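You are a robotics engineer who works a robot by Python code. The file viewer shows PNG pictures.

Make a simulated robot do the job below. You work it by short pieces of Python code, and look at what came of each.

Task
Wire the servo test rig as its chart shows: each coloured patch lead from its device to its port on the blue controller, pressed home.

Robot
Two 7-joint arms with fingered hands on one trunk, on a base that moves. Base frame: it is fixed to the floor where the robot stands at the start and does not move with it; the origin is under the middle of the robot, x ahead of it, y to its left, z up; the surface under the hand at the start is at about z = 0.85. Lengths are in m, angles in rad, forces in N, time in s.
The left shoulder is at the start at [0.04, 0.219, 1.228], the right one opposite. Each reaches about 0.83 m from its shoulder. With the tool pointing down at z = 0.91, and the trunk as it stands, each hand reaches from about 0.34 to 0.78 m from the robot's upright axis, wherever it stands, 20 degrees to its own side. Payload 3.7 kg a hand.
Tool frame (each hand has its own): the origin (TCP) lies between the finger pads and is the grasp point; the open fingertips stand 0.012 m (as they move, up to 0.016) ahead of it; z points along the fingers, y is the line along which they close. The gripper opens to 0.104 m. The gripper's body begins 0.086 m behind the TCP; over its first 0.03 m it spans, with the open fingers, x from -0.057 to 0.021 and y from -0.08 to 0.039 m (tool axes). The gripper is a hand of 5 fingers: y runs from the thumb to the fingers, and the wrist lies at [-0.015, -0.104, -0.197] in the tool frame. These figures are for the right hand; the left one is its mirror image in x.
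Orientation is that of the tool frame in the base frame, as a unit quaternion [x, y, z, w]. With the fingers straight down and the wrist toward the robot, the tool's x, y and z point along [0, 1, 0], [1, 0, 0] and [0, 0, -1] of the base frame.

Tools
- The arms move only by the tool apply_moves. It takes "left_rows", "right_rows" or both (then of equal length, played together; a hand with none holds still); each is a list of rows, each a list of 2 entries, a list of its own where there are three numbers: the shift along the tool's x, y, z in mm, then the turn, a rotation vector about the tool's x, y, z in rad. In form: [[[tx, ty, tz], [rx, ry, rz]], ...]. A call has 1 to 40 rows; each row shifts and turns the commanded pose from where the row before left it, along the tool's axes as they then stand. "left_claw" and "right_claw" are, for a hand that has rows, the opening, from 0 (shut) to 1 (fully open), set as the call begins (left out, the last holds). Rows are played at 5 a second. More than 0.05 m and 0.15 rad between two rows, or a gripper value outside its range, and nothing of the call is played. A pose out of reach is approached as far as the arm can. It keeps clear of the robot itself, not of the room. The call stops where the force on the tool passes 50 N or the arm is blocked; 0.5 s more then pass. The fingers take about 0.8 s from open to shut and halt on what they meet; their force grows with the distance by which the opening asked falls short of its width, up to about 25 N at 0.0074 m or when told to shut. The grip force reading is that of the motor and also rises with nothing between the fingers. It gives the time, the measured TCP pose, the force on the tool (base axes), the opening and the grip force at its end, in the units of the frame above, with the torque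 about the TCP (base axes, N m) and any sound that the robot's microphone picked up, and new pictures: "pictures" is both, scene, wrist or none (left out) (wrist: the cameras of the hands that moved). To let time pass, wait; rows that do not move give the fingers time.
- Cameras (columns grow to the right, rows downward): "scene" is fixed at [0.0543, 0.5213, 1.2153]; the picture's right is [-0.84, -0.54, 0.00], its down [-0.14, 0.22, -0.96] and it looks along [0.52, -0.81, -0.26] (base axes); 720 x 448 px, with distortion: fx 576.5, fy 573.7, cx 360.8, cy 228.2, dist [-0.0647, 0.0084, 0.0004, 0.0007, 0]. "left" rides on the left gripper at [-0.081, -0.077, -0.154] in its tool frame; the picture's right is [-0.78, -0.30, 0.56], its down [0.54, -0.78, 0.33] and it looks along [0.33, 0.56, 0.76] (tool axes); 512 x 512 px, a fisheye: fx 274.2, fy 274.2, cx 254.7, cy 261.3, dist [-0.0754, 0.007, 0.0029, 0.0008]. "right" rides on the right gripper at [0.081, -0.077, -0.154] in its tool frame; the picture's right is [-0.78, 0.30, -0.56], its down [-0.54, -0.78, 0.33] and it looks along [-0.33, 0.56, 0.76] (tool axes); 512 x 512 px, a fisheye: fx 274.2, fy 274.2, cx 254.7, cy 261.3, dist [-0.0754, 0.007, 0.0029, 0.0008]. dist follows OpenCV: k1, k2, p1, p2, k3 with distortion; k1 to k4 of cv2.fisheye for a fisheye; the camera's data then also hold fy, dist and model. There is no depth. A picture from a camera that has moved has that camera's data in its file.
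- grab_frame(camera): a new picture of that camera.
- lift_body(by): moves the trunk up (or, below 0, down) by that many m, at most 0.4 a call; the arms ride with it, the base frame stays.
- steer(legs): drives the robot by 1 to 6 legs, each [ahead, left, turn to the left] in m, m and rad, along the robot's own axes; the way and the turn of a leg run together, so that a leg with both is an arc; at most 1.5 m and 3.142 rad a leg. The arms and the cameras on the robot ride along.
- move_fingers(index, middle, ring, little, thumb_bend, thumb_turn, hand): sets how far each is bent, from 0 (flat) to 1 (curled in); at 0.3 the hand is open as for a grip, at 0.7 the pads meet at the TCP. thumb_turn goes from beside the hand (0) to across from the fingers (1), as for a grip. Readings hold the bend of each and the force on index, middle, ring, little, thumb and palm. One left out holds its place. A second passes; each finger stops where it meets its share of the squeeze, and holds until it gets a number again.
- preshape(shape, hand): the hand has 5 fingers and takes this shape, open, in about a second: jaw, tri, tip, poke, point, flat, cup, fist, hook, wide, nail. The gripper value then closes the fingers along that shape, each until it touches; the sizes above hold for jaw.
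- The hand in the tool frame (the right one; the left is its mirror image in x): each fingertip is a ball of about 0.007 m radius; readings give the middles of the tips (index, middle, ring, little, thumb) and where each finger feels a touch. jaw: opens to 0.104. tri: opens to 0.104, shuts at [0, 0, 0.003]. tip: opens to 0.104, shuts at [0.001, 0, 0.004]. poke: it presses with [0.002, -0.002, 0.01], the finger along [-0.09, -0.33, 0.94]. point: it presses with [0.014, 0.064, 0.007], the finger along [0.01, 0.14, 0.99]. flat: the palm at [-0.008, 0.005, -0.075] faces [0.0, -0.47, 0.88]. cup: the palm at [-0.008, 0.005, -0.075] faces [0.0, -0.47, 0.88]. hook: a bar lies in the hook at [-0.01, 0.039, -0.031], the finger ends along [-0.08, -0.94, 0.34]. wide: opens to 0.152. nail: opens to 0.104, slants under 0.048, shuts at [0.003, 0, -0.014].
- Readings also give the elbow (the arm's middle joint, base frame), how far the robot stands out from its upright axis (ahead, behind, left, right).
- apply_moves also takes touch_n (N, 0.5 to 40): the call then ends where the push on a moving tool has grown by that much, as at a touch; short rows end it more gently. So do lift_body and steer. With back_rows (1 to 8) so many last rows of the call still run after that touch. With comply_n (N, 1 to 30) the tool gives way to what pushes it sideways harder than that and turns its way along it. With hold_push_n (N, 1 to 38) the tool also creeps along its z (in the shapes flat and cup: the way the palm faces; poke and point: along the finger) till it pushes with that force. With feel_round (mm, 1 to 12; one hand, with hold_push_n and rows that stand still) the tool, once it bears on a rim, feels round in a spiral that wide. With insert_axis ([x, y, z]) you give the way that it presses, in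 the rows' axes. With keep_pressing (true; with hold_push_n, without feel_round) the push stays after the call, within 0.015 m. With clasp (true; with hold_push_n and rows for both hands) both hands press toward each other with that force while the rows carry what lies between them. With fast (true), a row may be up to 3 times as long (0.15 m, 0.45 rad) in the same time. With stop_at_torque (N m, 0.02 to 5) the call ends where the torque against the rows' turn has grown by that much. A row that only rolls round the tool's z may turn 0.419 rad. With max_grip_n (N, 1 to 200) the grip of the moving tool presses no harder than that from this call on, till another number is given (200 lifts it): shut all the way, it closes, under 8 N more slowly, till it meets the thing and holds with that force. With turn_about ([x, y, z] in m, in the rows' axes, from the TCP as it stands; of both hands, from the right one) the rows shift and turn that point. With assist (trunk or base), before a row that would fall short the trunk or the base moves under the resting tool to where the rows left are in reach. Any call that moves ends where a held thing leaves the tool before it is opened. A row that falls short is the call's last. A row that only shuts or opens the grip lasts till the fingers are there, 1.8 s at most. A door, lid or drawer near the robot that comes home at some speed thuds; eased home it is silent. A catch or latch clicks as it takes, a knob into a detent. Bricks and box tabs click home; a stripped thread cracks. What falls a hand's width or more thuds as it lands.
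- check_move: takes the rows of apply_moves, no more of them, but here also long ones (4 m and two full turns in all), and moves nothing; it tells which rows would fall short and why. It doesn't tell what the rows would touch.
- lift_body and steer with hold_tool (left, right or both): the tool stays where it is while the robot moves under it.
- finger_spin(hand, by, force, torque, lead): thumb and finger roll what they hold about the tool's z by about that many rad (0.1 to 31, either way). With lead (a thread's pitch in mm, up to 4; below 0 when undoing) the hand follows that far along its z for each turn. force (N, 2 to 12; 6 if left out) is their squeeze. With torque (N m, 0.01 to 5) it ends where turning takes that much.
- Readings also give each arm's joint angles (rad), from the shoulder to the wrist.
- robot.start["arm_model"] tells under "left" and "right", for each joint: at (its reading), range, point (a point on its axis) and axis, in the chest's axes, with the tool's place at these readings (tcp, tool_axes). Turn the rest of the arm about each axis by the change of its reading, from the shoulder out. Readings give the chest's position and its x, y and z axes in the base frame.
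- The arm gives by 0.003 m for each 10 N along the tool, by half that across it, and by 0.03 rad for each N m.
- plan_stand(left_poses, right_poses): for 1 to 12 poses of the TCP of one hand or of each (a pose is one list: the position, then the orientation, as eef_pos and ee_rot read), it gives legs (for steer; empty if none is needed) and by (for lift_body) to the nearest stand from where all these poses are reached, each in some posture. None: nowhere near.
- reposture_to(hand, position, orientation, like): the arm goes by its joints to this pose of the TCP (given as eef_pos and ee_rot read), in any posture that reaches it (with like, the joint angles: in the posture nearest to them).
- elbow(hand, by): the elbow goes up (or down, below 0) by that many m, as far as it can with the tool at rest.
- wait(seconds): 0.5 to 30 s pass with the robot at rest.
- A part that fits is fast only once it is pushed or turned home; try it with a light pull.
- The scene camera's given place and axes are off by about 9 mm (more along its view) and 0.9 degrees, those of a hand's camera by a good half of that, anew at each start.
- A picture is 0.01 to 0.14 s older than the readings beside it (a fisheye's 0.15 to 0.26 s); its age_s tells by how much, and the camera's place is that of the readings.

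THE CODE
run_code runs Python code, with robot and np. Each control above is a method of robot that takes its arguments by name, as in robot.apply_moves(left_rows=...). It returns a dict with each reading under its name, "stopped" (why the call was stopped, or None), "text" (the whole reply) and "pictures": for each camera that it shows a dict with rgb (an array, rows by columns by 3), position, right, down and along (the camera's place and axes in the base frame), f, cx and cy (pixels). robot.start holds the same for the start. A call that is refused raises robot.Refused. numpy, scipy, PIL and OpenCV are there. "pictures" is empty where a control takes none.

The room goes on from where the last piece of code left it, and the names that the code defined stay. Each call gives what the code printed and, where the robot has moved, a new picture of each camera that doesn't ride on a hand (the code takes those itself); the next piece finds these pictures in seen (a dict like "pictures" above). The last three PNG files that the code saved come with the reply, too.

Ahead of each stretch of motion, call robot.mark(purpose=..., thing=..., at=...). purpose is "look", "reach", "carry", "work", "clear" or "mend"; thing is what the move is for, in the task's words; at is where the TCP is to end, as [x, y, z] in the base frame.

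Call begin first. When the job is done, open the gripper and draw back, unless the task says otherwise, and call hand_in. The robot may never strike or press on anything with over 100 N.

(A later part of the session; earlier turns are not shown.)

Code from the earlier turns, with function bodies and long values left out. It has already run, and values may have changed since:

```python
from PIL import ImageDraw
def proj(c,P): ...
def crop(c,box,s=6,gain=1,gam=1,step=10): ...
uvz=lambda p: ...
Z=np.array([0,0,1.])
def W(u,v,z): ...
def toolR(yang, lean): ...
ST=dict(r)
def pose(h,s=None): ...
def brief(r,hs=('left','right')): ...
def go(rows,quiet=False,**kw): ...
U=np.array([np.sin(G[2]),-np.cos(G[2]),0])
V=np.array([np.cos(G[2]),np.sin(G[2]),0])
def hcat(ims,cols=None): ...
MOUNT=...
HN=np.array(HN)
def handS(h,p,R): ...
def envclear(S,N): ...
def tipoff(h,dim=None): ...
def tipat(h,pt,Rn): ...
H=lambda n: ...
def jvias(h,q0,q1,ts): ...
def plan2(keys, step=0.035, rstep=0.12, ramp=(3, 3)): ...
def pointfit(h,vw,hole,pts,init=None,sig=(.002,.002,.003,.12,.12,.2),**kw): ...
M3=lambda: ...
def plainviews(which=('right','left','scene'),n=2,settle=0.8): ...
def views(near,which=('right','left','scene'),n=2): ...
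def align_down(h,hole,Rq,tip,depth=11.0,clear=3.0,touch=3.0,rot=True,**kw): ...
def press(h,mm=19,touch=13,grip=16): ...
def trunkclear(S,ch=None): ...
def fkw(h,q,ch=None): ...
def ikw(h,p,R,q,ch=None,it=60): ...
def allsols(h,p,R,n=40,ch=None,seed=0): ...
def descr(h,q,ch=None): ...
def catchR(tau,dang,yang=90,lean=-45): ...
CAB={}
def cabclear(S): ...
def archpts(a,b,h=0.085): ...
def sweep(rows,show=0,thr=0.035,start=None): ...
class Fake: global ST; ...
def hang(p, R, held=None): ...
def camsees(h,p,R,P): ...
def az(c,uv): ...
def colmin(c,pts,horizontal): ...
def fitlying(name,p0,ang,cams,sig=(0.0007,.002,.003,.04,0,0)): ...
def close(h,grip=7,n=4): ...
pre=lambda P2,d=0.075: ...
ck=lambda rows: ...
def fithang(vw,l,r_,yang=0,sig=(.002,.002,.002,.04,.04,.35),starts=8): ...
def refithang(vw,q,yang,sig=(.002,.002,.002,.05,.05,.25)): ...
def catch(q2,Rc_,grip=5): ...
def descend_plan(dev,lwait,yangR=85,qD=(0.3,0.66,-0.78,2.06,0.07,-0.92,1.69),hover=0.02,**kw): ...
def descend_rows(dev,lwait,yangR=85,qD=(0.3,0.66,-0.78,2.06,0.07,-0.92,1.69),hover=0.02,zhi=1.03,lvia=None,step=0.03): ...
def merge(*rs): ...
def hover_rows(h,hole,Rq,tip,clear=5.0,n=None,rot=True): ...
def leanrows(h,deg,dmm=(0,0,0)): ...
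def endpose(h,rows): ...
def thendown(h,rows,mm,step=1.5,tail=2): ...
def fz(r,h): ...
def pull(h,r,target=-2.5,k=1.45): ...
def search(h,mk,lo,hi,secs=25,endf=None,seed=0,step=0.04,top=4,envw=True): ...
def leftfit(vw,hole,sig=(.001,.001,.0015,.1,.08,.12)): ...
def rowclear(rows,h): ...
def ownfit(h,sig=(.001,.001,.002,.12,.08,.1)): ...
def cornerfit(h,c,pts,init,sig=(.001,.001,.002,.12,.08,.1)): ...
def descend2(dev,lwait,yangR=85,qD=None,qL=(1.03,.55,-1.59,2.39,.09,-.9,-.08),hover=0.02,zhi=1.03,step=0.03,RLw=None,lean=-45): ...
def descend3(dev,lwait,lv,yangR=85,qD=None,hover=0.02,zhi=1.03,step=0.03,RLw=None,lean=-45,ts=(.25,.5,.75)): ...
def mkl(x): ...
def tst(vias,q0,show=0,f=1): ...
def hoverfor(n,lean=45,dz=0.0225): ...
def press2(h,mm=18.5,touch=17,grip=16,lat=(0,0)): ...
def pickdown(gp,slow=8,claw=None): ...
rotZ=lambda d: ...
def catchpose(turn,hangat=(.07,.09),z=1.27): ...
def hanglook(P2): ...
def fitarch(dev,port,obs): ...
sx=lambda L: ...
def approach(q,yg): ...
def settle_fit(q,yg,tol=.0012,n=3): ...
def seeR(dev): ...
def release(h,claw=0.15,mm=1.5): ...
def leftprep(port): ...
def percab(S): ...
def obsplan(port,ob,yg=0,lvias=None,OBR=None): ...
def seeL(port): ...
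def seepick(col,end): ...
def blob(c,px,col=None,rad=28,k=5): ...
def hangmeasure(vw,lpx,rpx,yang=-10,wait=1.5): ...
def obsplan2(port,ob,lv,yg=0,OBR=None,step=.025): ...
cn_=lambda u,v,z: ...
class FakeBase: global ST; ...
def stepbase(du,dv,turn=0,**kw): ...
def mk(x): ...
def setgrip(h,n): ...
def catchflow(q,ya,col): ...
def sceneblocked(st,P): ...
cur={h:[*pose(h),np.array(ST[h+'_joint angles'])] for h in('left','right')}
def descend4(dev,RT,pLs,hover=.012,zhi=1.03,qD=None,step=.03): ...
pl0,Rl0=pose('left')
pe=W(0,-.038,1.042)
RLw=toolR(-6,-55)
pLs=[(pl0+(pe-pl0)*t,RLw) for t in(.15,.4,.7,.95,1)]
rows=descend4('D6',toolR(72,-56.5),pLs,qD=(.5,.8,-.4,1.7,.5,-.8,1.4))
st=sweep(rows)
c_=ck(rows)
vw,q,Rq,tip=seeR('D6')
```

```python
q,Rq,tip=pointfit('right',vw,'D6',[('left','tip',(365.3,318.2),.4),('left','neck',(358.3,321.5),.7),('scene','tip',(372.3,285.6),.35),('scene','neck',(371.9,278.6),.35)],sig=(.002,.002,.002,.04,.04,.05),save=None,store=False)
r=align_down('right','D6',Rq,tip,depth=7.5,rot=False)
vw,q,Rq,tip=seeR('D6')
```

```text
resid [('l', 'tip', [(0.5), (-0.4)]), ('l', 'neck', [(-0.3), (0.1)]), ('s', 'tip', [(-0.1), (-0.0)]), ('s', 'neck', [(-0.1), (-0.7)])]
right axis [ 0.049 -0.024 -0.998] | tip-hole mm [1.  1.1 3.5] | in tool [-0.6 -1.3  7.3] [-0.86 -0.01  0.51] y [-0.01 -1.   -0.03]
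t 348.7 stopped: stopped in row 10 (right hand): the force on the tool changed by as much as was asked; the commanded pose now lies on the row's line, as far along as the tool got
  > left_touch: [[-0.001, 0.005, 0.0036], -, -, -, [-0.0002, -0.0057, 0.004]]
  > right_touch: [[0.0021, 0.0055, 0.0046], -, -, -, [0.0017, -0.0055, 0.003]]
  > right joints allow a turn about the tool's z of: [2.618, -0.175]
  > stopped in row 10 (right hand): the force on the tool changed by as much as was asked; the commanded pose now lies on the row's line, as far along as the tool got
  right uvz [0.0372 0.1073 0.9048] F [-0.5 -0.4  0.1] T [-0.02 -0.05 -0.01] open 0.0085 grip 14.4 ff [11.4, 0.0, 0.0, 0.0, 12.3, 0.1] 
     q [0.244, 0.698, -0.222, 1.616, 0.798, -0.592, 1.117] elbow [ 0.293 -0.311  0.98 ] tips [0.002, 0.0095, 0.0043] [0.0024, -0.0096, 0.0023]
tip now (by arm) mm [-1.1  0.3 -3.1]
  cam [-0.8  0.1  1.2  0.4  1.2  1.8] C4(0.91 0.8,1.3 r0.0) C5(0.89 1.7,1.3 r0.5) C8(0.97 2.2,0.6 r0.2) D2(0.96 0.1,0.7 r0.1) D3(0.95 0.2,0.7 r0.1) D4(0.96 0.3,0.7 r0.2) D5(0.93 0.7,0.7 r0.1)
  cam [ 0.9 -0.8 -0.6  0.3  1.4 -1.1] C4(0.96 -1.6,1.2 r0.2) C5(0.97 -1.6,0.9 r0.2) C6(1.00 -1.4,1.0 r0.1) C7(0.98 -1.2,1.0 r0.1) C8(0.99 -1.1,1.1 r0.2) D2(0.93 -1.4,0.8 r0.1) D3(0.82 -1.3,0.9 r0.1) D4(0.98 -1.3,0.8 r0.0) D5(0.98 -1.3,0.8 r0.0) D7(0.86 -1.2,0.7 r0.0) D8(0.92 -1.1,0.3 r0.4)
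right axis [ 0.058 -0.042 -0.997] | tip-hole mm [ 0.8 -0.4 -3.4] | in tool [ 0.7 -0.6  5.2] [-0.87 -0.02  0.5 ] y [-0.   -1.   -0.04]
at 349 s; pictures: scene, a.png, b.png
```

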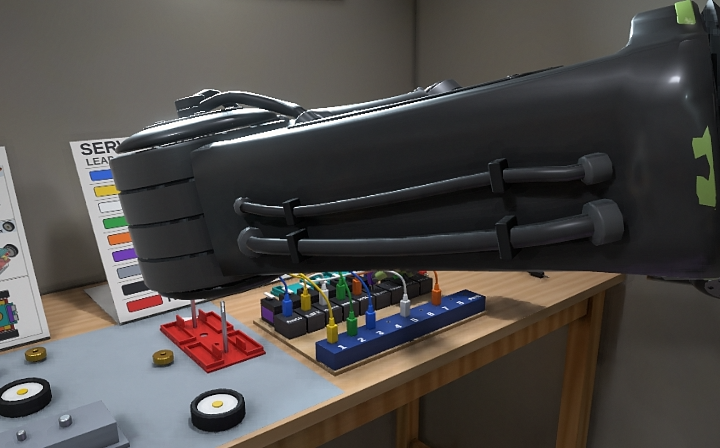

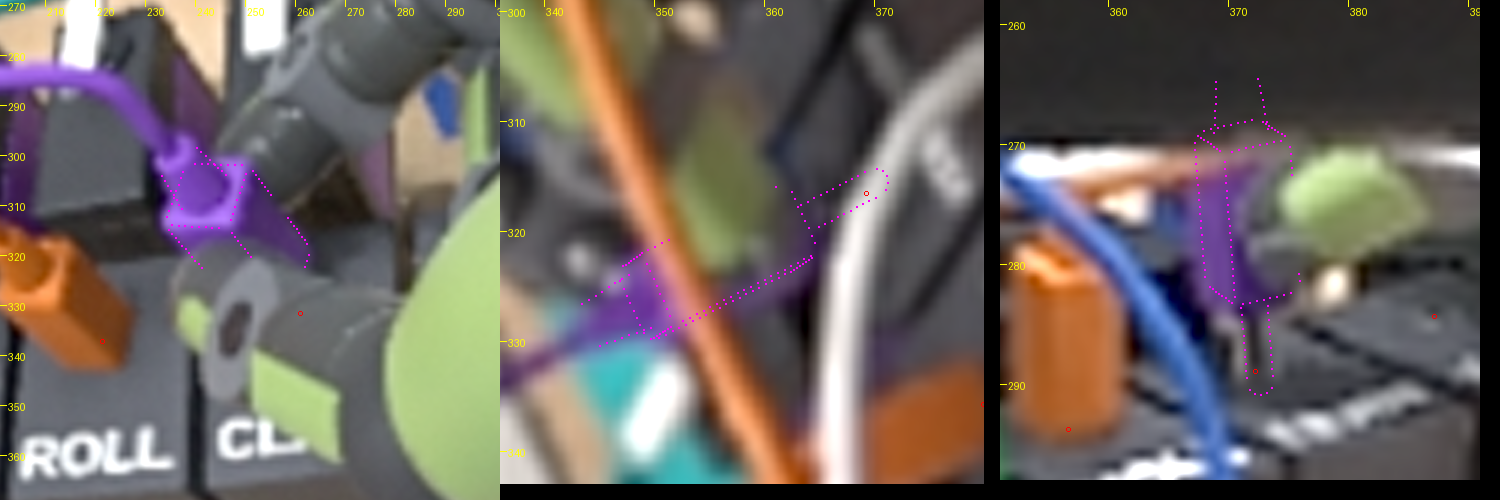

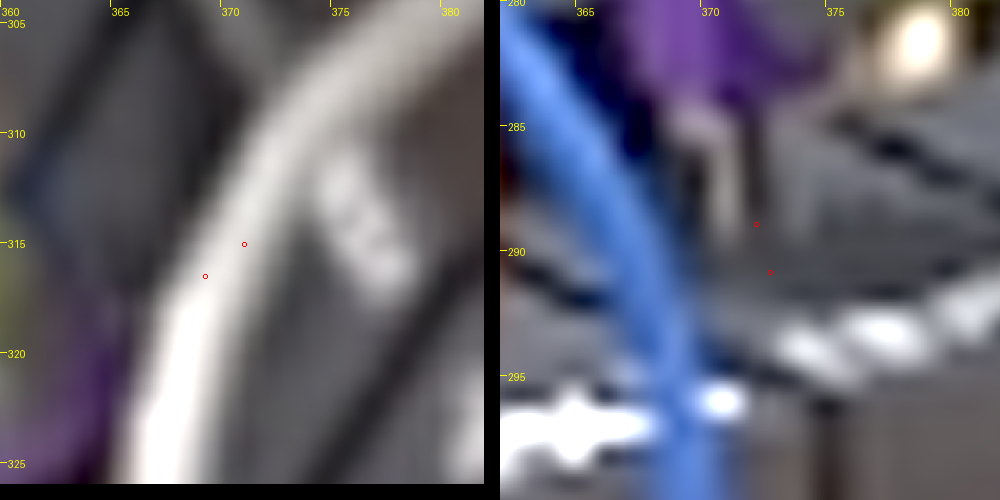

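```python
rows=leanrows('right',11,(1.2,-.7,-1.2)); pe,Re=endpose('right',rows); print(envclear(handS('right',pe-Z*.010,Re),HN)[:4]); sweep(rows)
r=go(rows,quiet=True); print(r['right_contact_force'],uvz(pose('right')[0]))
r=press2('right',17.5,17,20)
if 'snap' in r['text']: r=pull('right',r,k=1.4)
```

```text
[(0.005, 'dev', 'index'), (0.006, 'servo', 'index'), (0.008, 'sonar', 'index'), (0.017, 'bat', 'little')]
  rows 4 near: [(0.012, 'r:sonar', 'index', 0), (0.013, 'r:dev', 'little', 0), (0.013, 'r:servo', 'index', 0), (0.017, 'r:bat', 'little', 0), (0.022, 'r:horn', 'index', 0), (0.024, 'r:lead', 'orange', 'thumb', 0)]
  end right [ 0.33  0.7  -0.27  1.65  0.65 -0.81  1.17] elbow [ 0.29 -0.29  0.99] min margin 0.86
[-0.1, 0.4, 2.5] [0.0391 0.1075 0.906 ]
t 353.1 stopped: None
  > left_mean force: [-0.24, 0.21, -0.15]
  > left_touch: [[-0.0017, 0.0048, 0.0038], -, -, -, [-0.0004, -0.0056, 0.0038]]
  > right_mean force: [-1.23, 0.75, 11.38]
  > right_touch: [[0.0015, 0.0046, 0.0026], -, -, -, [0.002, -0.0064, 0.0016]]
  > right joints allow a turn about the tool's z of: [2.443, -0.349]
  > heard: snap
  right uvz [0.0387 0.1069 0.8934] F [-0.2 -0.3 10.9] T [ 0.06  0.06 -0.02] open 0.0064 grip 20.0 ff [19.1, 0.0, 0.1, 0.1, 20.2, 0.1] 
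     q [0.307, 0.693, -0.264, 1.634, 0.646, -0.771, 1.155] elbow [ 0.288 -0.297  0.985] tips [0.002, 0.0101, 0.0036] [0.002, -0.0095, 0.0021]
went [ -0.4  -0.7 -12.6]
  from 11.4 N up 9.9: force [0.48, 0.44, 0.31] rose 3.1 []
  from 0.3 N up 2.0: force [-0.77, 0.46, -2.14] rose 5.3 []
at 356 s; pictures: scene
```

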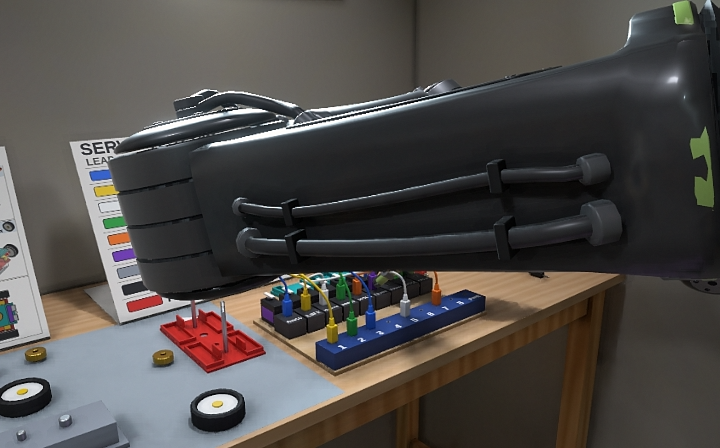

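```python
ob=W(.16,.11,.96)
robot.mark(purpose='clear',thing='purple plug in the CLAW socket',at=[float(x) for x in ob])
r=release('right',0.15,2.5); brief(r,['right'])
leftprep('C4')
rows,st=obsplan2('C4',ob,lambda p,R,pT,RT:[(p+(pT-p)*np.array([.3,.3,.15]),RT),(pT-V*.036+Z*.05,RT),(pT-V*.022+Z*.016,RT),(pT,RT)],yg=-3,OBR=toolR(76,-35),step=.024)
print('scene',sceneblocked(st,H('C4')+Z*.005))
```

```text
t 357.5 stopped: None
  > left_touch: [[-0.001, 0.0046, 0.0036], -, -, -, [-0.0002, -0.0066, 0.0038]]
  > right joints allow a turn about the tool's z of: [2.443, -0.349]
  right uvz [0.0381 0.1075 0.8968] F [-0.3 -0.7  0.9] T [-0.01 -0.    0.02] open 0.0154 grip 0.0 ff [0.1, 0.0, 0.1, 0.0, 0.1, 0.1] 
     q [0.314, 0.693, -0.265, 1.644, 0.641, -0.796, 1.161] elbow [ 0.286 -0.297  0.983] tips [0.0006, 0.0144, 0.0037] [-0.0011, -0.0151, 0.0015]
  cam [ 1.  -0.7 -0.3  1.   1.6 -0.7] C1(0.93 -1.4,1.1 r0.1) C2(0.93 -1.4,1.2 r0.1) C3(0.94 -1.3,1.1 r0.1) C4(0.96 -1.4,1.2 r0.1) C5(0.96 -1.6,0.9 r0.3) C6(1.00 -1.4,1.0 r0.0) C7(0.98 -1.2,1.0 r0.1) C8(0.99 -1.2,1.1 r0.2) D2(0.93 -1.4,0.8 r0.1) D3(0.83 -1.2,1.1 r0.3) D4(0.98 -1.3,0.7 r0.1) D5(0.97 -1.3,0.8 r0.1)
left plug: change [ 0.  -0.5  0.2] [ 0.5 -2.1  0.1] score -196 | axis [-0.054 -0.04  -0.998] | tip-hole mm [ 29.8 -33.5 132.2] | in tool [-1.2 -1.3  4.6] [-0.84 -0.05  0.53]
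  rows 10 near: [(0.01, 'r:servo', 'index', 0), (0.011, 'l:lead', 'white', 'index', 9), (0.011, 'r:dev', 'index', 0), (0.011, 'r:sonar', 'index', 0), (0.021, 'r:bat', 'little', 0), (0.024, 'r:horn', 'index', 0), (0.027, 'l:ctrl', 'thumb', 9), (0.03, 'r:lead', 'orange', 'thumb', 0)]
  end right [ 0.36  1.02 -0.19  1.61  1.04 -0.93  0.87] elbow [ 0.36 -0.29  1.06] min margin 0.81
  end left [ 1.08  0.14 -1.56  1.51  0.37 -0.43 -0.37] elbow [-0.4  -0.3   1.06] min margin 0.50
  sep [0.2  0.18 0.21 0.23]
every row is in reach
right cam sees [ 69. 411.] [ 47. 405.]
[(0.086, 'wh', 'thu'), (0.075, 'wh', 'thu'), (0.06, 'wh', 'thu'), (0.048, 'wh', 'thu'), (0.04, 'wh', 'ind'), (0.032, 'wh', 'ind'), (0.025, 'wh', 'ind'), (0.019, 'wh', 'ind'), (0.013, 'wh', 'ind'), (0.011, 'wh', 'ind')]
scene [-0.053, 0.302]
at 358 s; pictures: scene, a.png
```

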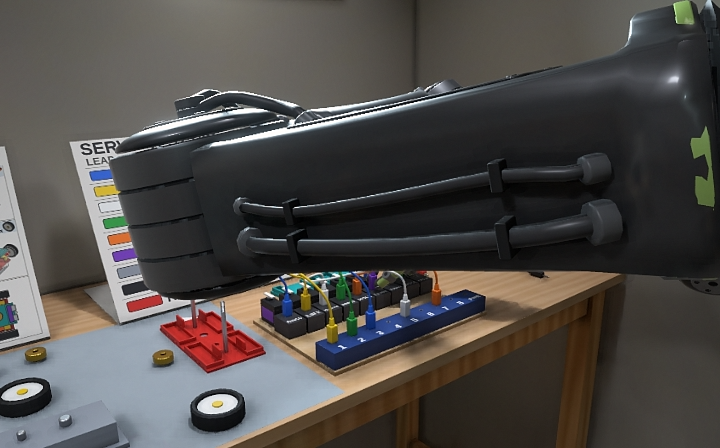

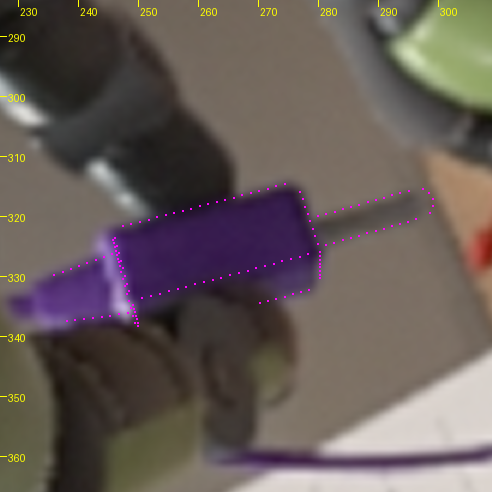

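```python
vw=plainviews()
def drawcab(c,box,s):
    im=crop(c,box,s,gain=1.3,step=20); d=ImageDraw.Draw(im)
    for k,P in CAB.items():
        for x,y in (proj(c,P)-box[:2])*s: d.ellipse([x-2,y-2,x+2,y+2],fill=(255,0,255))
    return im
hcat([drawcab(vw['left'],(300,250,470,470),4),drawcab(vw['right'],(20,200,260,440),4)]).save('a.png')
```

```text
at 358 s; pictures: a.png
```

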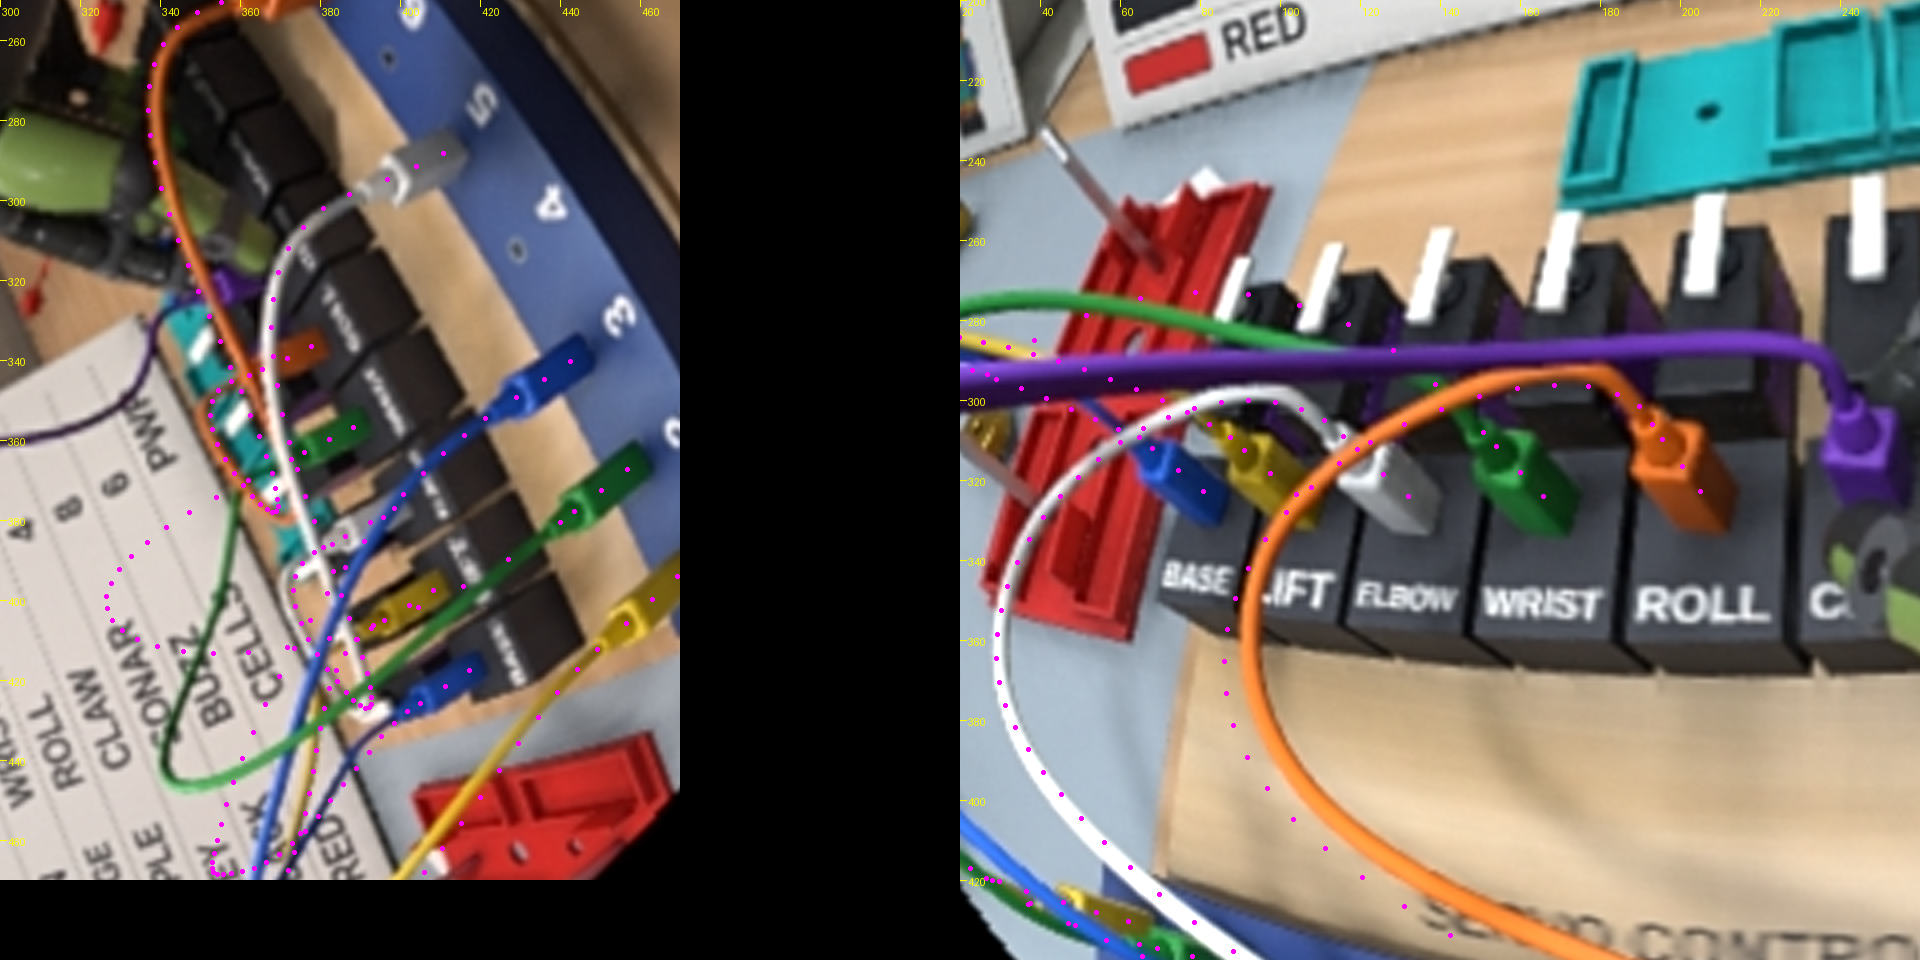

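```python
def losclear(e,P,pL,RL_,skip=()):
    S=[np.c_[np.vstack([np.linspace(a,b,4) for a,b in zip(C[:-1],C[1:])]),np.full((len(C)-1)*4,.0018)] for k,C in CAB.items() if k not in skip]
    for k,C in CAB.items():
        for b in(C[0],C[-1]): S.append(np.c_[[np.r_[b[:2],z] for z in(.886,.892,.898,.904)],[.0068,.0068,.0068,.004]])
    S.append(handS('left',pL,RL_)); S=np.vstack(S); d=P-e; t=np.clip((S[:,:3]-e)@d/(d@d),0,1)
    return (np.linalg.norm(e+t[:,None]*d-S[:,:3],axis=1)-S[:,3]).min()
def bestobs(port,us,vs,yg=-3,oris=((76,-35),(85,-40),(70,-45),(60,-35))):
    pT,RT=tipat('left',H(port)+Z*.007,toolR(yg,-55)); out=[]
    for u in us:
        for v in vs:
            for z in(.95,.97):
                for o in oris:
                    R_=toolR(*o); p_=W(u,v,z); e=p_+R_@MOUNT['right'][0]; px=camsees('right',p_,R_,H(port)+Z*.01); rad=np.linalg.norm(px-[255,261])
                    if rad>262: continue
                    cl=min(losclear(e,H(port)+Z*dz,pT,RT) for dz in(0,.008)); out.append((round(cl*1000,1),round(u,3),round(v,3),z,o,int(rad),round(float(np.linalg.norm(e-H(port))),2)))
    return sorted(out,reverse=True)
for o in bestobs('C4',np.arange(.12,.23,.025),np.arange(.08,.2,.015))[:12]: print(o)
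```

```text
(np.float64(6.4), np.float64(0.195), np.float64(0.17), 0.97, (85, -40), 260, 0.38)
(np.float64(6.3), np.float64(0.17), np.float64(0.155), 0.95, (85, -40), 255, 0.34)
(np.float64(6.2), np.float64(0.145), np.float64(0.17), 0.95, (85, -40), 260, 0.33)
(np.float64(6.1), np.float64(0.17), np.float64(0.17), 0.97, (85, -40), 256, 0.36)
(np.float64(5.3), np.float64(0.12), np.float64(0.185), 0.97, (85, -40), 259, 0.33)
(np.float64(5.3), np.float64(0.12), np.float64(0.17), 0.95, (85, -40), 257, 0.31)
(np.float64(5.2), np.float64(0.195), np.float64(0.155), 0.97, (85, -40), 252, 0.37)
(np.float64(5.2), np.float64(0.145), np.float64(0.17), 0.97, (85, -40), 253, 0.34)
(np.float64(4.9), np.float64(0.145), np.float64(0.155), 0.95, (85, -40), 251, 0.33)
(np.float64(4.7), np.float64(0.195), np.float64(0.155), 0.95, (85, -40), 259, 0.36)
(np.float64(4.2), np.float64(0.12), np.float64(0.17), 0.97, (85, -40), 250, 0.33)
(np.float64(4.1), np.float64(0.22), np.float64(0.155), 0.97, (85, -40), 255, 0.39)
at 358 s; pictures: none, as the robot has not moved
```

```python
ob=W(.16,.16,.955)
rows,st=obsplan2('C4',ob,lambda p,R,pT,RT:[(p+(pT-p)*np.array([.3,.3,.15]),RT),(pT-V*.036+Z*.05,RT),(pT-V*.022+Z*.016,RT),(pT,RT)],yg=-3,OBR=toolR(85,-40),step=.02)
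robot.mark(purpose='carry',thing='purple plug to controller port 4',at=[float(x) for x in st['left'][0]])
r=go(rows)
vw,q,Rq,tip=seeL('C4')
```

```text
rows 12 near: [(0.01, 'r:dev', 'index', 0), (0.01, 'r:servo', 'index', 0), (0.011, 'l:lead', 'white', 'index', 11), (0.011, 'r:sonar', 'index', 0), (0.021, 'r:bat', 'little', 0), (0.024, 'r:horn', 'index', 0), (0.027, 'l:ctrl', 'thumb', 11), (0.029, 'r:lead', 'orange', 'thumb', 0)]
  end right [ 0.62  0.9  -0.28  1.19  1.36 -0.93  0.37] elbow [ 0.32 -0.25  1.06] min margin 0.82
  end left [ 1.08  0.14 -1.56  1.51  0.37 -0.43 -0.37] elbow [-0.4  -0.3   1.06] min margin 0.50
  sep [0.2  0.18 0.22 0.25]
every row is in reach
right cam sees [ 63. 423.] [ 40. 417.]
[(0.087, 'wh', 'thu'), (0.078, 'wh', 'thu'), (0.066, 'wh', 'thu'), (0.053, 'wh', 'thu'), (0.045, 'wh', 'thu'), (0.04, 'wh', 'ind'), (0.034, 'wh', 'ind'), (0.028, 'wh', 'ind'), (0.023, 'wh', 'ind'), (0.017, 'wh', 'ind'), (0.013, 'wh', 'ind'), (0.011, 'wh', 'ind')]
t 360.3 stopped: None
  > left_touch: [[-0.0015, 0.0048, 0.0038], -, -, -, [-0.0001, -0.0063, 0.0049]]
  > left joints allow a turn about the tool's z of: [0.698, -0.873]
  > right joints allow a turn about the tool's z of: [1.745, -0.873]
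  right uvz [0.1607 0.1595 0.9527] F [ 0.2 -0.4  0.2] T [ 0.   -0.01  0.01] open 0.0146 grip 0.0 ff [0.1, 0.1, 0.0, 0.0, 0.0, 0.0] 
     q [0.602, 0.888, -0.251, 1.213, 1.34, -0.941, 0.375] elbow [ 0.318 -0.248  1.056] tips [0.0009, 0.015, 0.0043] [0.0, -0.0152, 0.0034]
  left uvz [-0.0292 -0.0024  0.9151] F [-0.4 -0.1  0.6] T [-0.03  0.    0.  ] open 0.0037 grip 4.8 ff [5.2, 0.0, 0.1, 0.1, 5.1, 0.0] 
     q [1.077, 0.141, -1.555, 1.517, 0.374, -0.445, -0.38] elbow [-0.401 -0.304  1.063] tips [-0.0015, 0.0108, 0.0036] [0.0008, -0.0115, 0.0029]
  cam [-2.6  0.   1.2  0.   0.3  1. ] C6(0.80 1.8,1.7 r0.2) C7(0.96 2.3,1.8 r0.3) D2(0.78 0.7,0.8 r0.0) D3(0.97 0.8,0.6 r0.2) D4(0.98 1.1,0.8 r0.0) D5(0.97 1.3,0.8 r0.2) D6(0.97 1.9,1.1 r0.2)
  cam [-0.5 -0.6 -0.7  0.7  0.6  0.7] C1(0.92 0.3,-0.3 r0.4) C2(0.92 0.2,-0.2 r0.6) C3(0.93 0.4,1.2 r0.5) C4(0.92 0.3,1.3 r0.3) C5(0.89 -0.0,-0.2 r1.3) C6(0.95 0.5,1.4 r0.3) C7(0.93 0.5,0.8 r0.4) C8(0.94 0.3,0.9 r0.2) D3(0.81 0.3,0.7 r0.3) D6(0.83 0.1,0.8 r0.2)
left plug: change [ 0.2 -0.1 -0.1] [1.4 0.  0.4] score -154 | axis [-0.026 -0.001 -1.   ] | tip-hole mm [ 0.9 -0.3  6.5] | in tool [-1.  -1.4  4.7] [-0.84 -0.07  0.53]
left axis [-0.026 -0.001 -1.   ] | tip-hole mm [ 0.9 -0.3  6.5] | in tool [-1.  -1.4  4.7] [-0.84 -0.07  0.53] y [-0.02  0.99  0.11]
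at 360 s; pictures: scene, a.png, b.png
```

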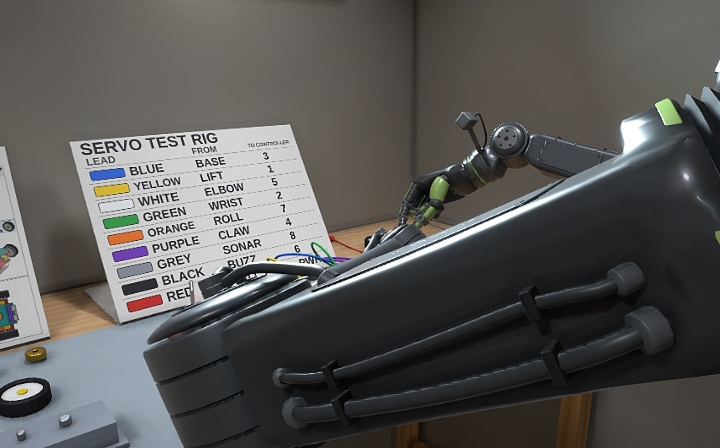

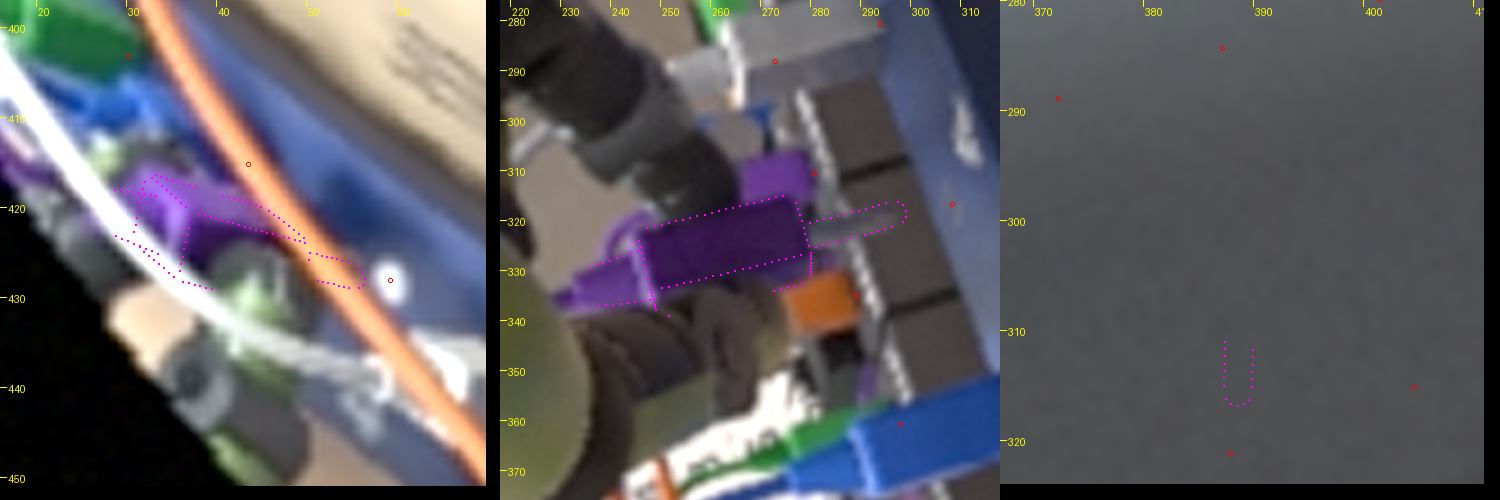

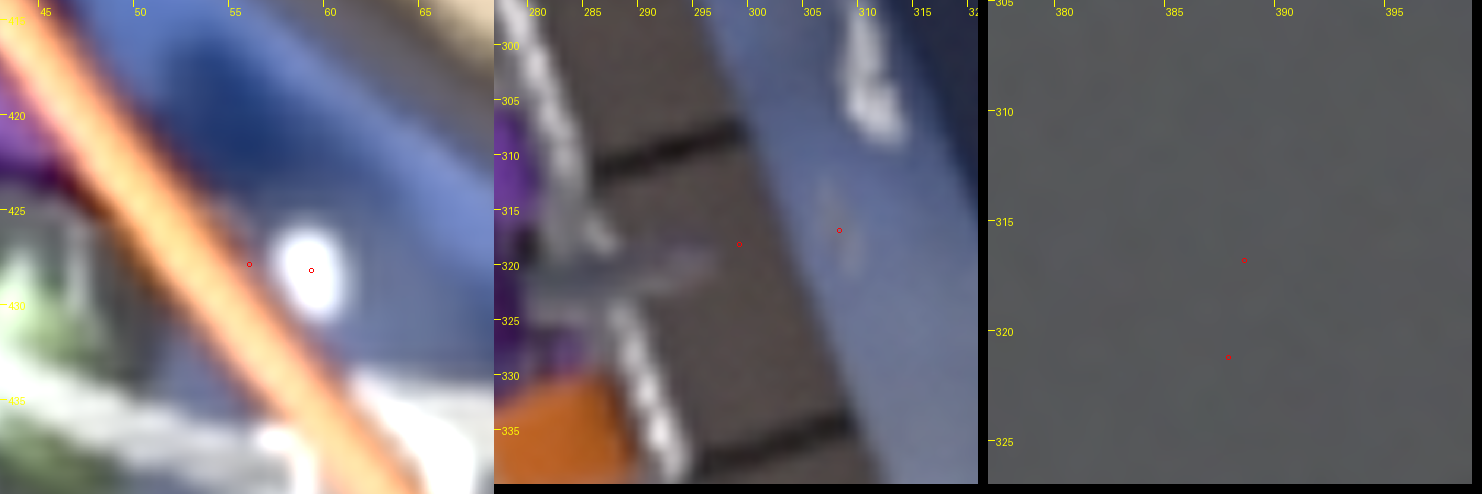

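```python
q,Rq,tip=pointfit('left',vw,'C4',[('left','tip',(296.0,319.5),.4),('left','neck',(279.5,323),.6),('right','tip',(55,426.7),.7),('right',(1,-1,-1),(32.7,415.7),.7),('right',(1,1,-1),(37,420.3),.7)],sig=(.0015,.0015,.0015,.04,.04,.05),save=None)
robot.mark(purpose='work',thing='purple plug into controller port 4',at=[float(x) for x in pose('left')[0]-Z*.022])
r=align_down('left','C4',Rq,tip,depth=8,rot=False)
vw,q,Rq,tip=seeL('C4')
```

```text
resid [('l', 'tip', [(0.3), (-0.1)]), ('l', 'neck', [(-1.4), (0.9)]), ('r', 'tip', [(0.3), (0.3)]), ('r', (1, -1, -1), [(-0.3), (0.2)]), ('r', (1, 1, -1), [(0.4), (-0.0)])]
left axis [-0.027  0.015 -1.   ] | tip-hole mm [1.2 0.8 6.9] | in tool [-0.3 -1.1  5.2] [-0.83 -0.08  0.55] y [-0.02  0.99  0.11]
t 362.5 stopped: stopped in row 9 (left hand): the force on the tool changed by as much as was asked; the commanded pose now lies on the row's line, as far along as the tool got
  > left_touch: [[0.0, 0.0049, 0.0041], -, -, -, [0.0003, -0.0061, 0.0036]]
  > left joints allow a turn about the tool's z of: [0.698, -0.873]
  > stopped in row 9 (left hand): the force on the tool changed by as much as was asked; the commanded pose now lies on the row's line, as far along as the tool got
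  left uvz [-0.0326 -0.0049  0.9085] F [1.2 0.6 1.9] T [-0.02  0.01 -0.01] open 0.0037 grip 5.0 ff [5.4, 0.1, 0.0, 0.0, 5.3, 0.0] 
     q [1.058, 0.148, -1.555, 1.511, 0.358, -0.431, -0.384] elbow [-0.403 -0.306  1.06 ] tips [-0.0015, 0.0108, 0.0036] [0.0015, -0.0118, 0.0027]
tip now (by arm) mm [-1.8 -1.3 -0.2]
  cam [-0.9  0.5  2.  -0.5  1.2  0.4] C6(0.82 -0.2,1.2 r0.3) C7(0.97 0.0,1.3 r0.3) D2(0.79 -0.8,0.2 r0.1) D3(0.97 -0.8,-0.1 r0.3) D4(0.98 -0.7,0.2 r0.1) D5(0.97 -0.7,0.2 r0.2) D6(0.98 -0.3,0.4 r0.1)
  cam [ 0.4 -0.5 -0.6  3.1  0.6  0.7] C1(0.94 -0.9,0.8 r0.1) C2(0.96 -0.9,0.8 r0.3) C3(0.77 -1.1,1.3 r0.2) C4(0.93 -0.9,1.6 r0.3) C5(0.93 -0.9,0.7 r0.8) C6(0.95 -0.5,1.7 r0.3) C7(0.86 -0.5,1.2 r0.3) C8(0.91 -0.6,1.7 r0.3) D3(0.82 -0.2,1.7 r0.8) D6(0.81 -0.7,1.2 r0.2)
left plug: change [-0.1 -0.1 -0.3] [-0.8  0.2 -1.4] score -181 | axis [-0.013  0.017 -1.   ] | tip-hole mm [-1.8 -0.3 -0.9] | in tool [-0.2 -1.1  4.9] [-0.83 -0.06  0.55]
left axis [-0.013  0.017 -1.   ] | tip-hole mm [-1.8 -0.3 -0.9] | in tool [-0.2 -1.1  4.9] [-0.83 -0.06  0.55] y [0.01 0.99 0.12]
at 363 s; pictures: scene, a.png, b.png
```

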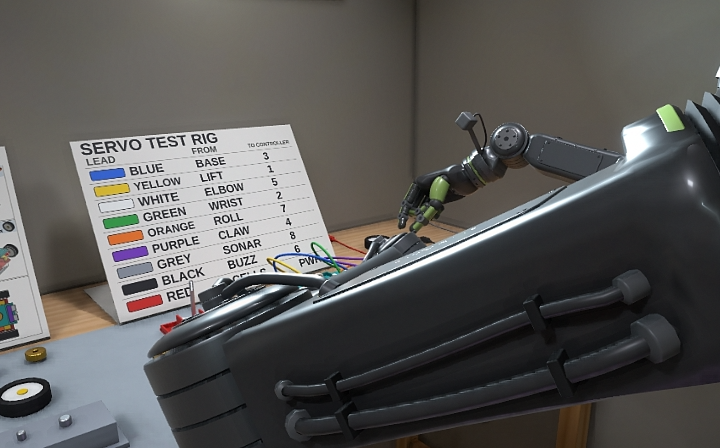

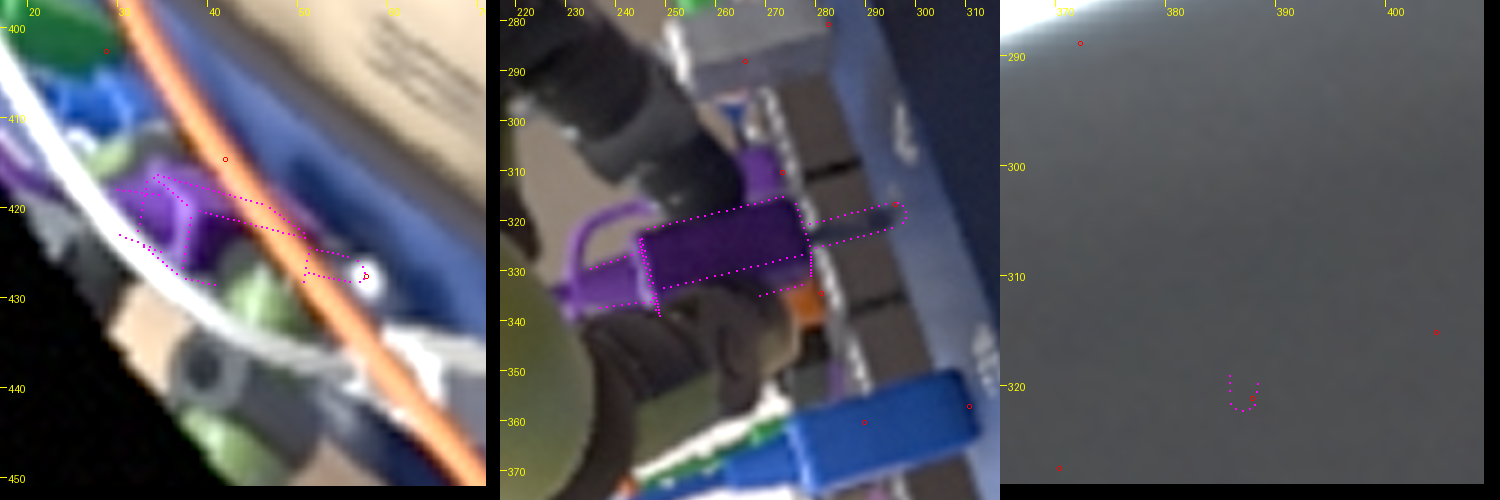

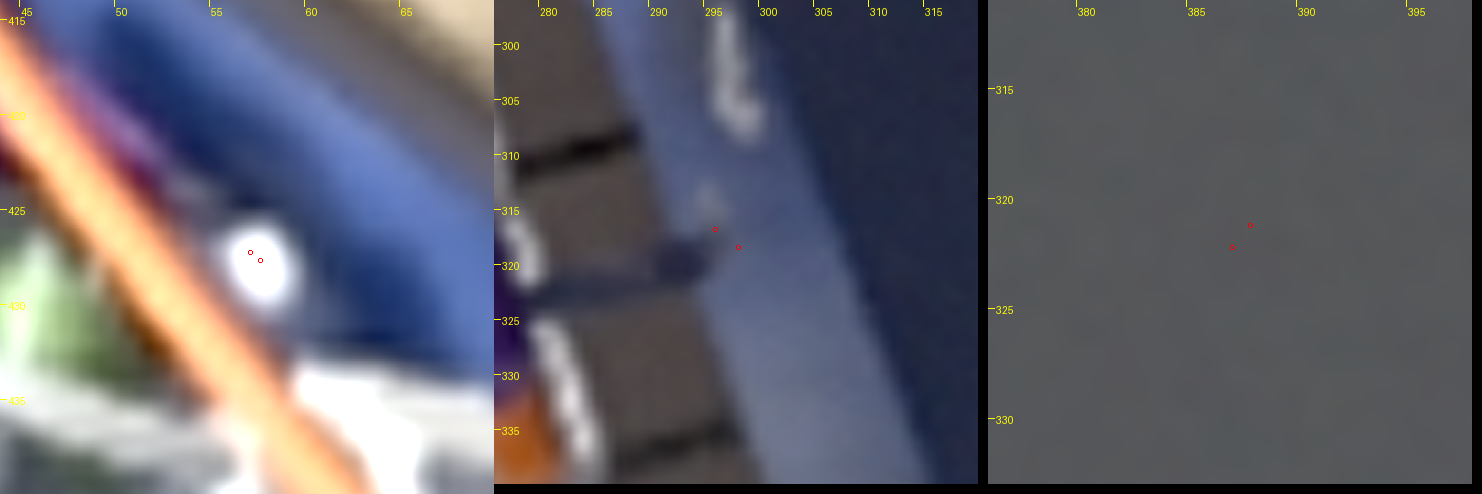

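```python
def hop(h,du,dv,up=2.5,depth=7.5,touch=3.0):
    z0=uvz(pose(h)[0]); R=pose(h)[1]; f=lambda d:[list(map(float,R.T@(M3().T@np.array(d,float)))),[0,0,0]]
    r=go({h+'_rows':[f((0,0,up)),f((du,dv,0)),f((0,0,0))]},quiet=True)
    n=int(np.ceil((up+depth)/1.5)); r=go({h+'_rows':[f((0,0,-(up+depth)/n))]*n},touch_n=touch); print('moved',np.round((uvz(pose(h)[0])-z0)*1000,1)); return r
r=hop('left',1.6,-0.4)
vw,q,Rq,tip=seeL('C4')
```

```text
t 365.3 stopped: stopped in row 7 (left hand): the force on the tool changed by as much as was asked; the commanded pose now lies on the row's line, as far along as the tool got
  > left_touch: [[-0.0006, 0.0049, 0.0046], -, -, -, [0.0009, -0.0057, 0.0032]]
  > left joints allow a turn about the tool's z of: [0.698, -0.873]
  > stopped in row 7 (left hand): the force on the tool changed by as much as was asked; the commanded pose now lies on the row's line, as far along as the tool got
  left uvz [-0.03   -0.0046  0.9048] F [-0.7 -1.2  0.9] T [ 0.06  0.02 -0.04] open 0.0079 grip 4.9 ff [5.2, 0.0, 0.1, 0.0, 5.4, 0.0] 
     q [1.047, 0.141, -1.553, 1.503, 0.347, -0.429, -0.384] elbow [-0.4   -0.306  1.054] tips [-0.0015, 0.0108, 0.0036] [0.0001, -0.0116, 0.0025]
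moved [ 3.2 -0.6 -3.7]
  cam [-1.   0.4  2.1 -0.4  1.1  0.4] C6(0.82 -0.2,1.3 r0.1) C7(0.97 0.1,1.5 r0.3) D2(0.80 -0.8,0.2 r0.0) D3(0.97 -0.8,0.1 r0.2) D4(0.98 -0.7,0.3 r0.2) D5(0.97 -0.6,0.3 r0.2) D6(0.98 -0.2,0.6 r0.1)
  cam [0.8 0.2 0.1 0.5 1.8 0.4] C1(0.94 -1.3,0.2 r0.2) C2(0.95 -1.6,-0.2 r0.2) C3(0.86 -1.6,0.3 r0.4) C4(0.90 -1.7,0.2 r0.3) C5(0.92 -1.7,-0.6 r0.5) C6(0.95 -1.4,-0.2 r0.1) C7(0.92 -1.4,-0.2 r0.1) C8(0.84 -1.2,0.2 r0.4) D3(0.74 -1.2,0.2 r0.1) D6(0.79 -1.4,0.3 r0.4)
left plug: change [-0.7  0.4 -0.3] [1.8 0.  0.9] score -162 | axis [-0.045  0.016 -0.999] | tip-hole mm [-0.4 -1.2 -5.2] | in tool [-0.3 -0.6  4.2] [-0.83 -0.09  0.55]
left axis [-0.045  0.016 -0.999] | tip-hole mm [-0.4 -1.2 -5.2] | in tool [-0.3 -0.6  4.2] [-0.83 -0.09  0.55] y [-0.03  0.99  0.13]
at 365 s; pictures: scene, a.png, b.png
```

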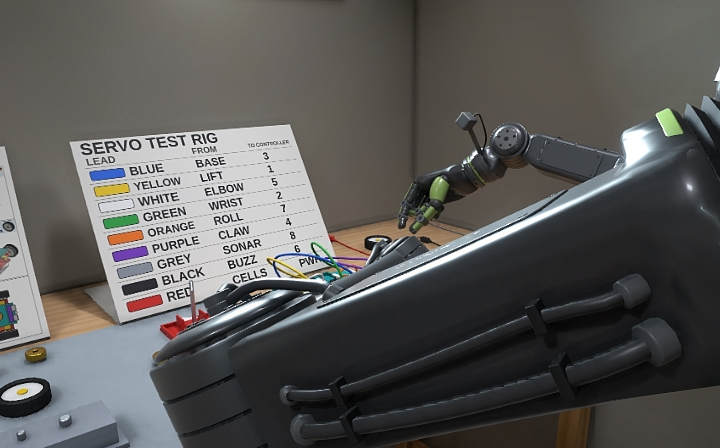

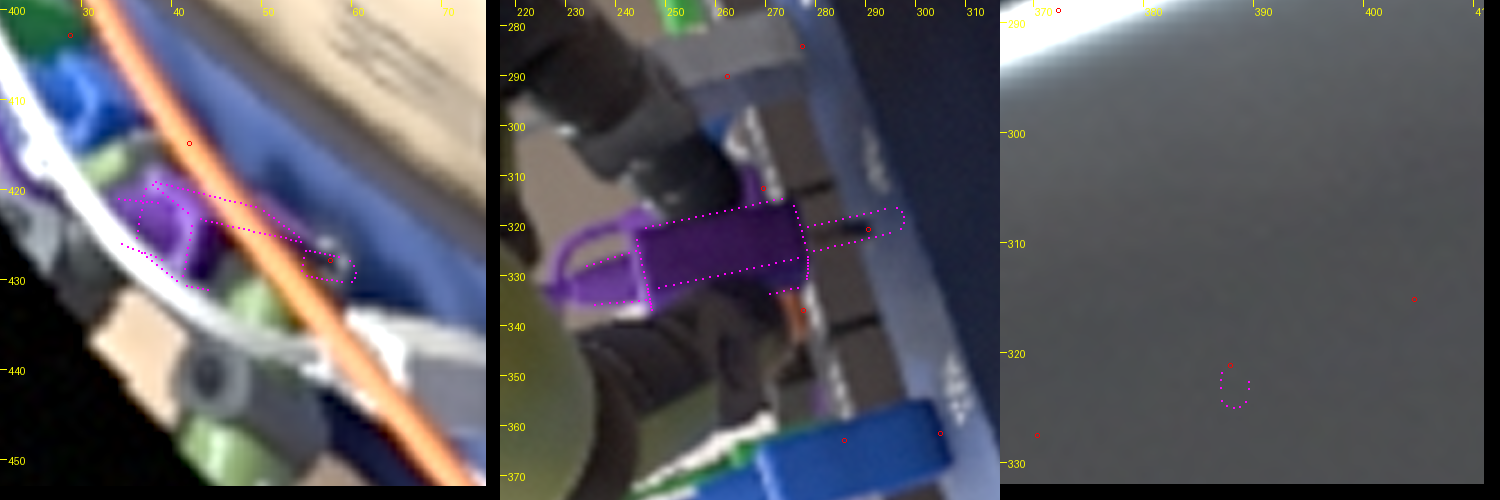

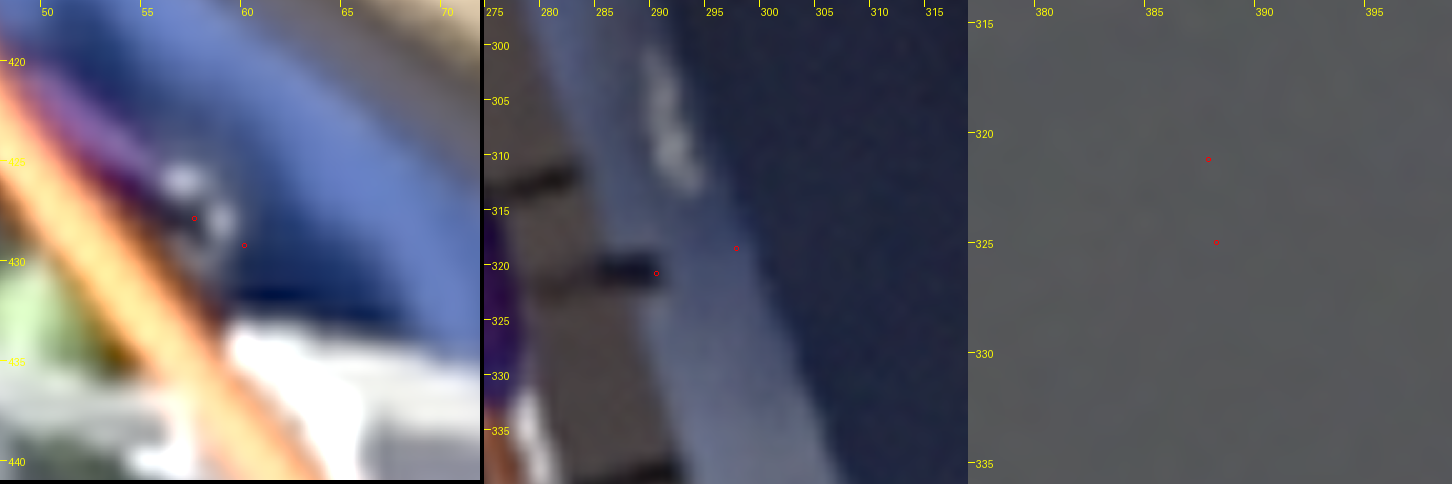

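```python
r=press2('left',18.5,17,16,(-1.2,.3))
if 'snap' in r['text']: r=pull('left',r,k=1.25)
```

```text
t 368.6 stopped: None
  > left_mean force: [-0.3, 0.76, 13.02]
  > left_touch: [[-0.0018, 0.0058, 0.0037], -, -, -, [-0.0001, -0.005, 0.0016]]
  > right_mean force: [-0.36, -0.11, -0.2]
  > left joints allow a turn about the tool's z of: [0.698, -0.698]
  > heard: snap
  left uvz [-0.0337 -0.0057  0.893 ] F [-0.1 -0.6 13. ] T [-0.02 -0.03  0.  ] open 0.0045 grip 16.3 ff [16.3, 0.1, 0.0, 0.0, 16.9, 0.0] 
     q [1.016, 0.141, -1.55, 1.473, 0.318, -0.393, -0.391] elbow [-0.401 -0.311  1.048] tips [-0.0006, 0.0094, 0.0043] [0.0007, -0.0098, 0.0026]
went [ -2.9  -0.4 -11.2]
  from 13.0 N up 11.0: force [0.05, -0.31, 0.73] rose 2.7 []
  from 0.7 N up 2.6: force [-0.18, -1.82, -5.16] rose 3.7 []
at 371 s; pictures: scene
```

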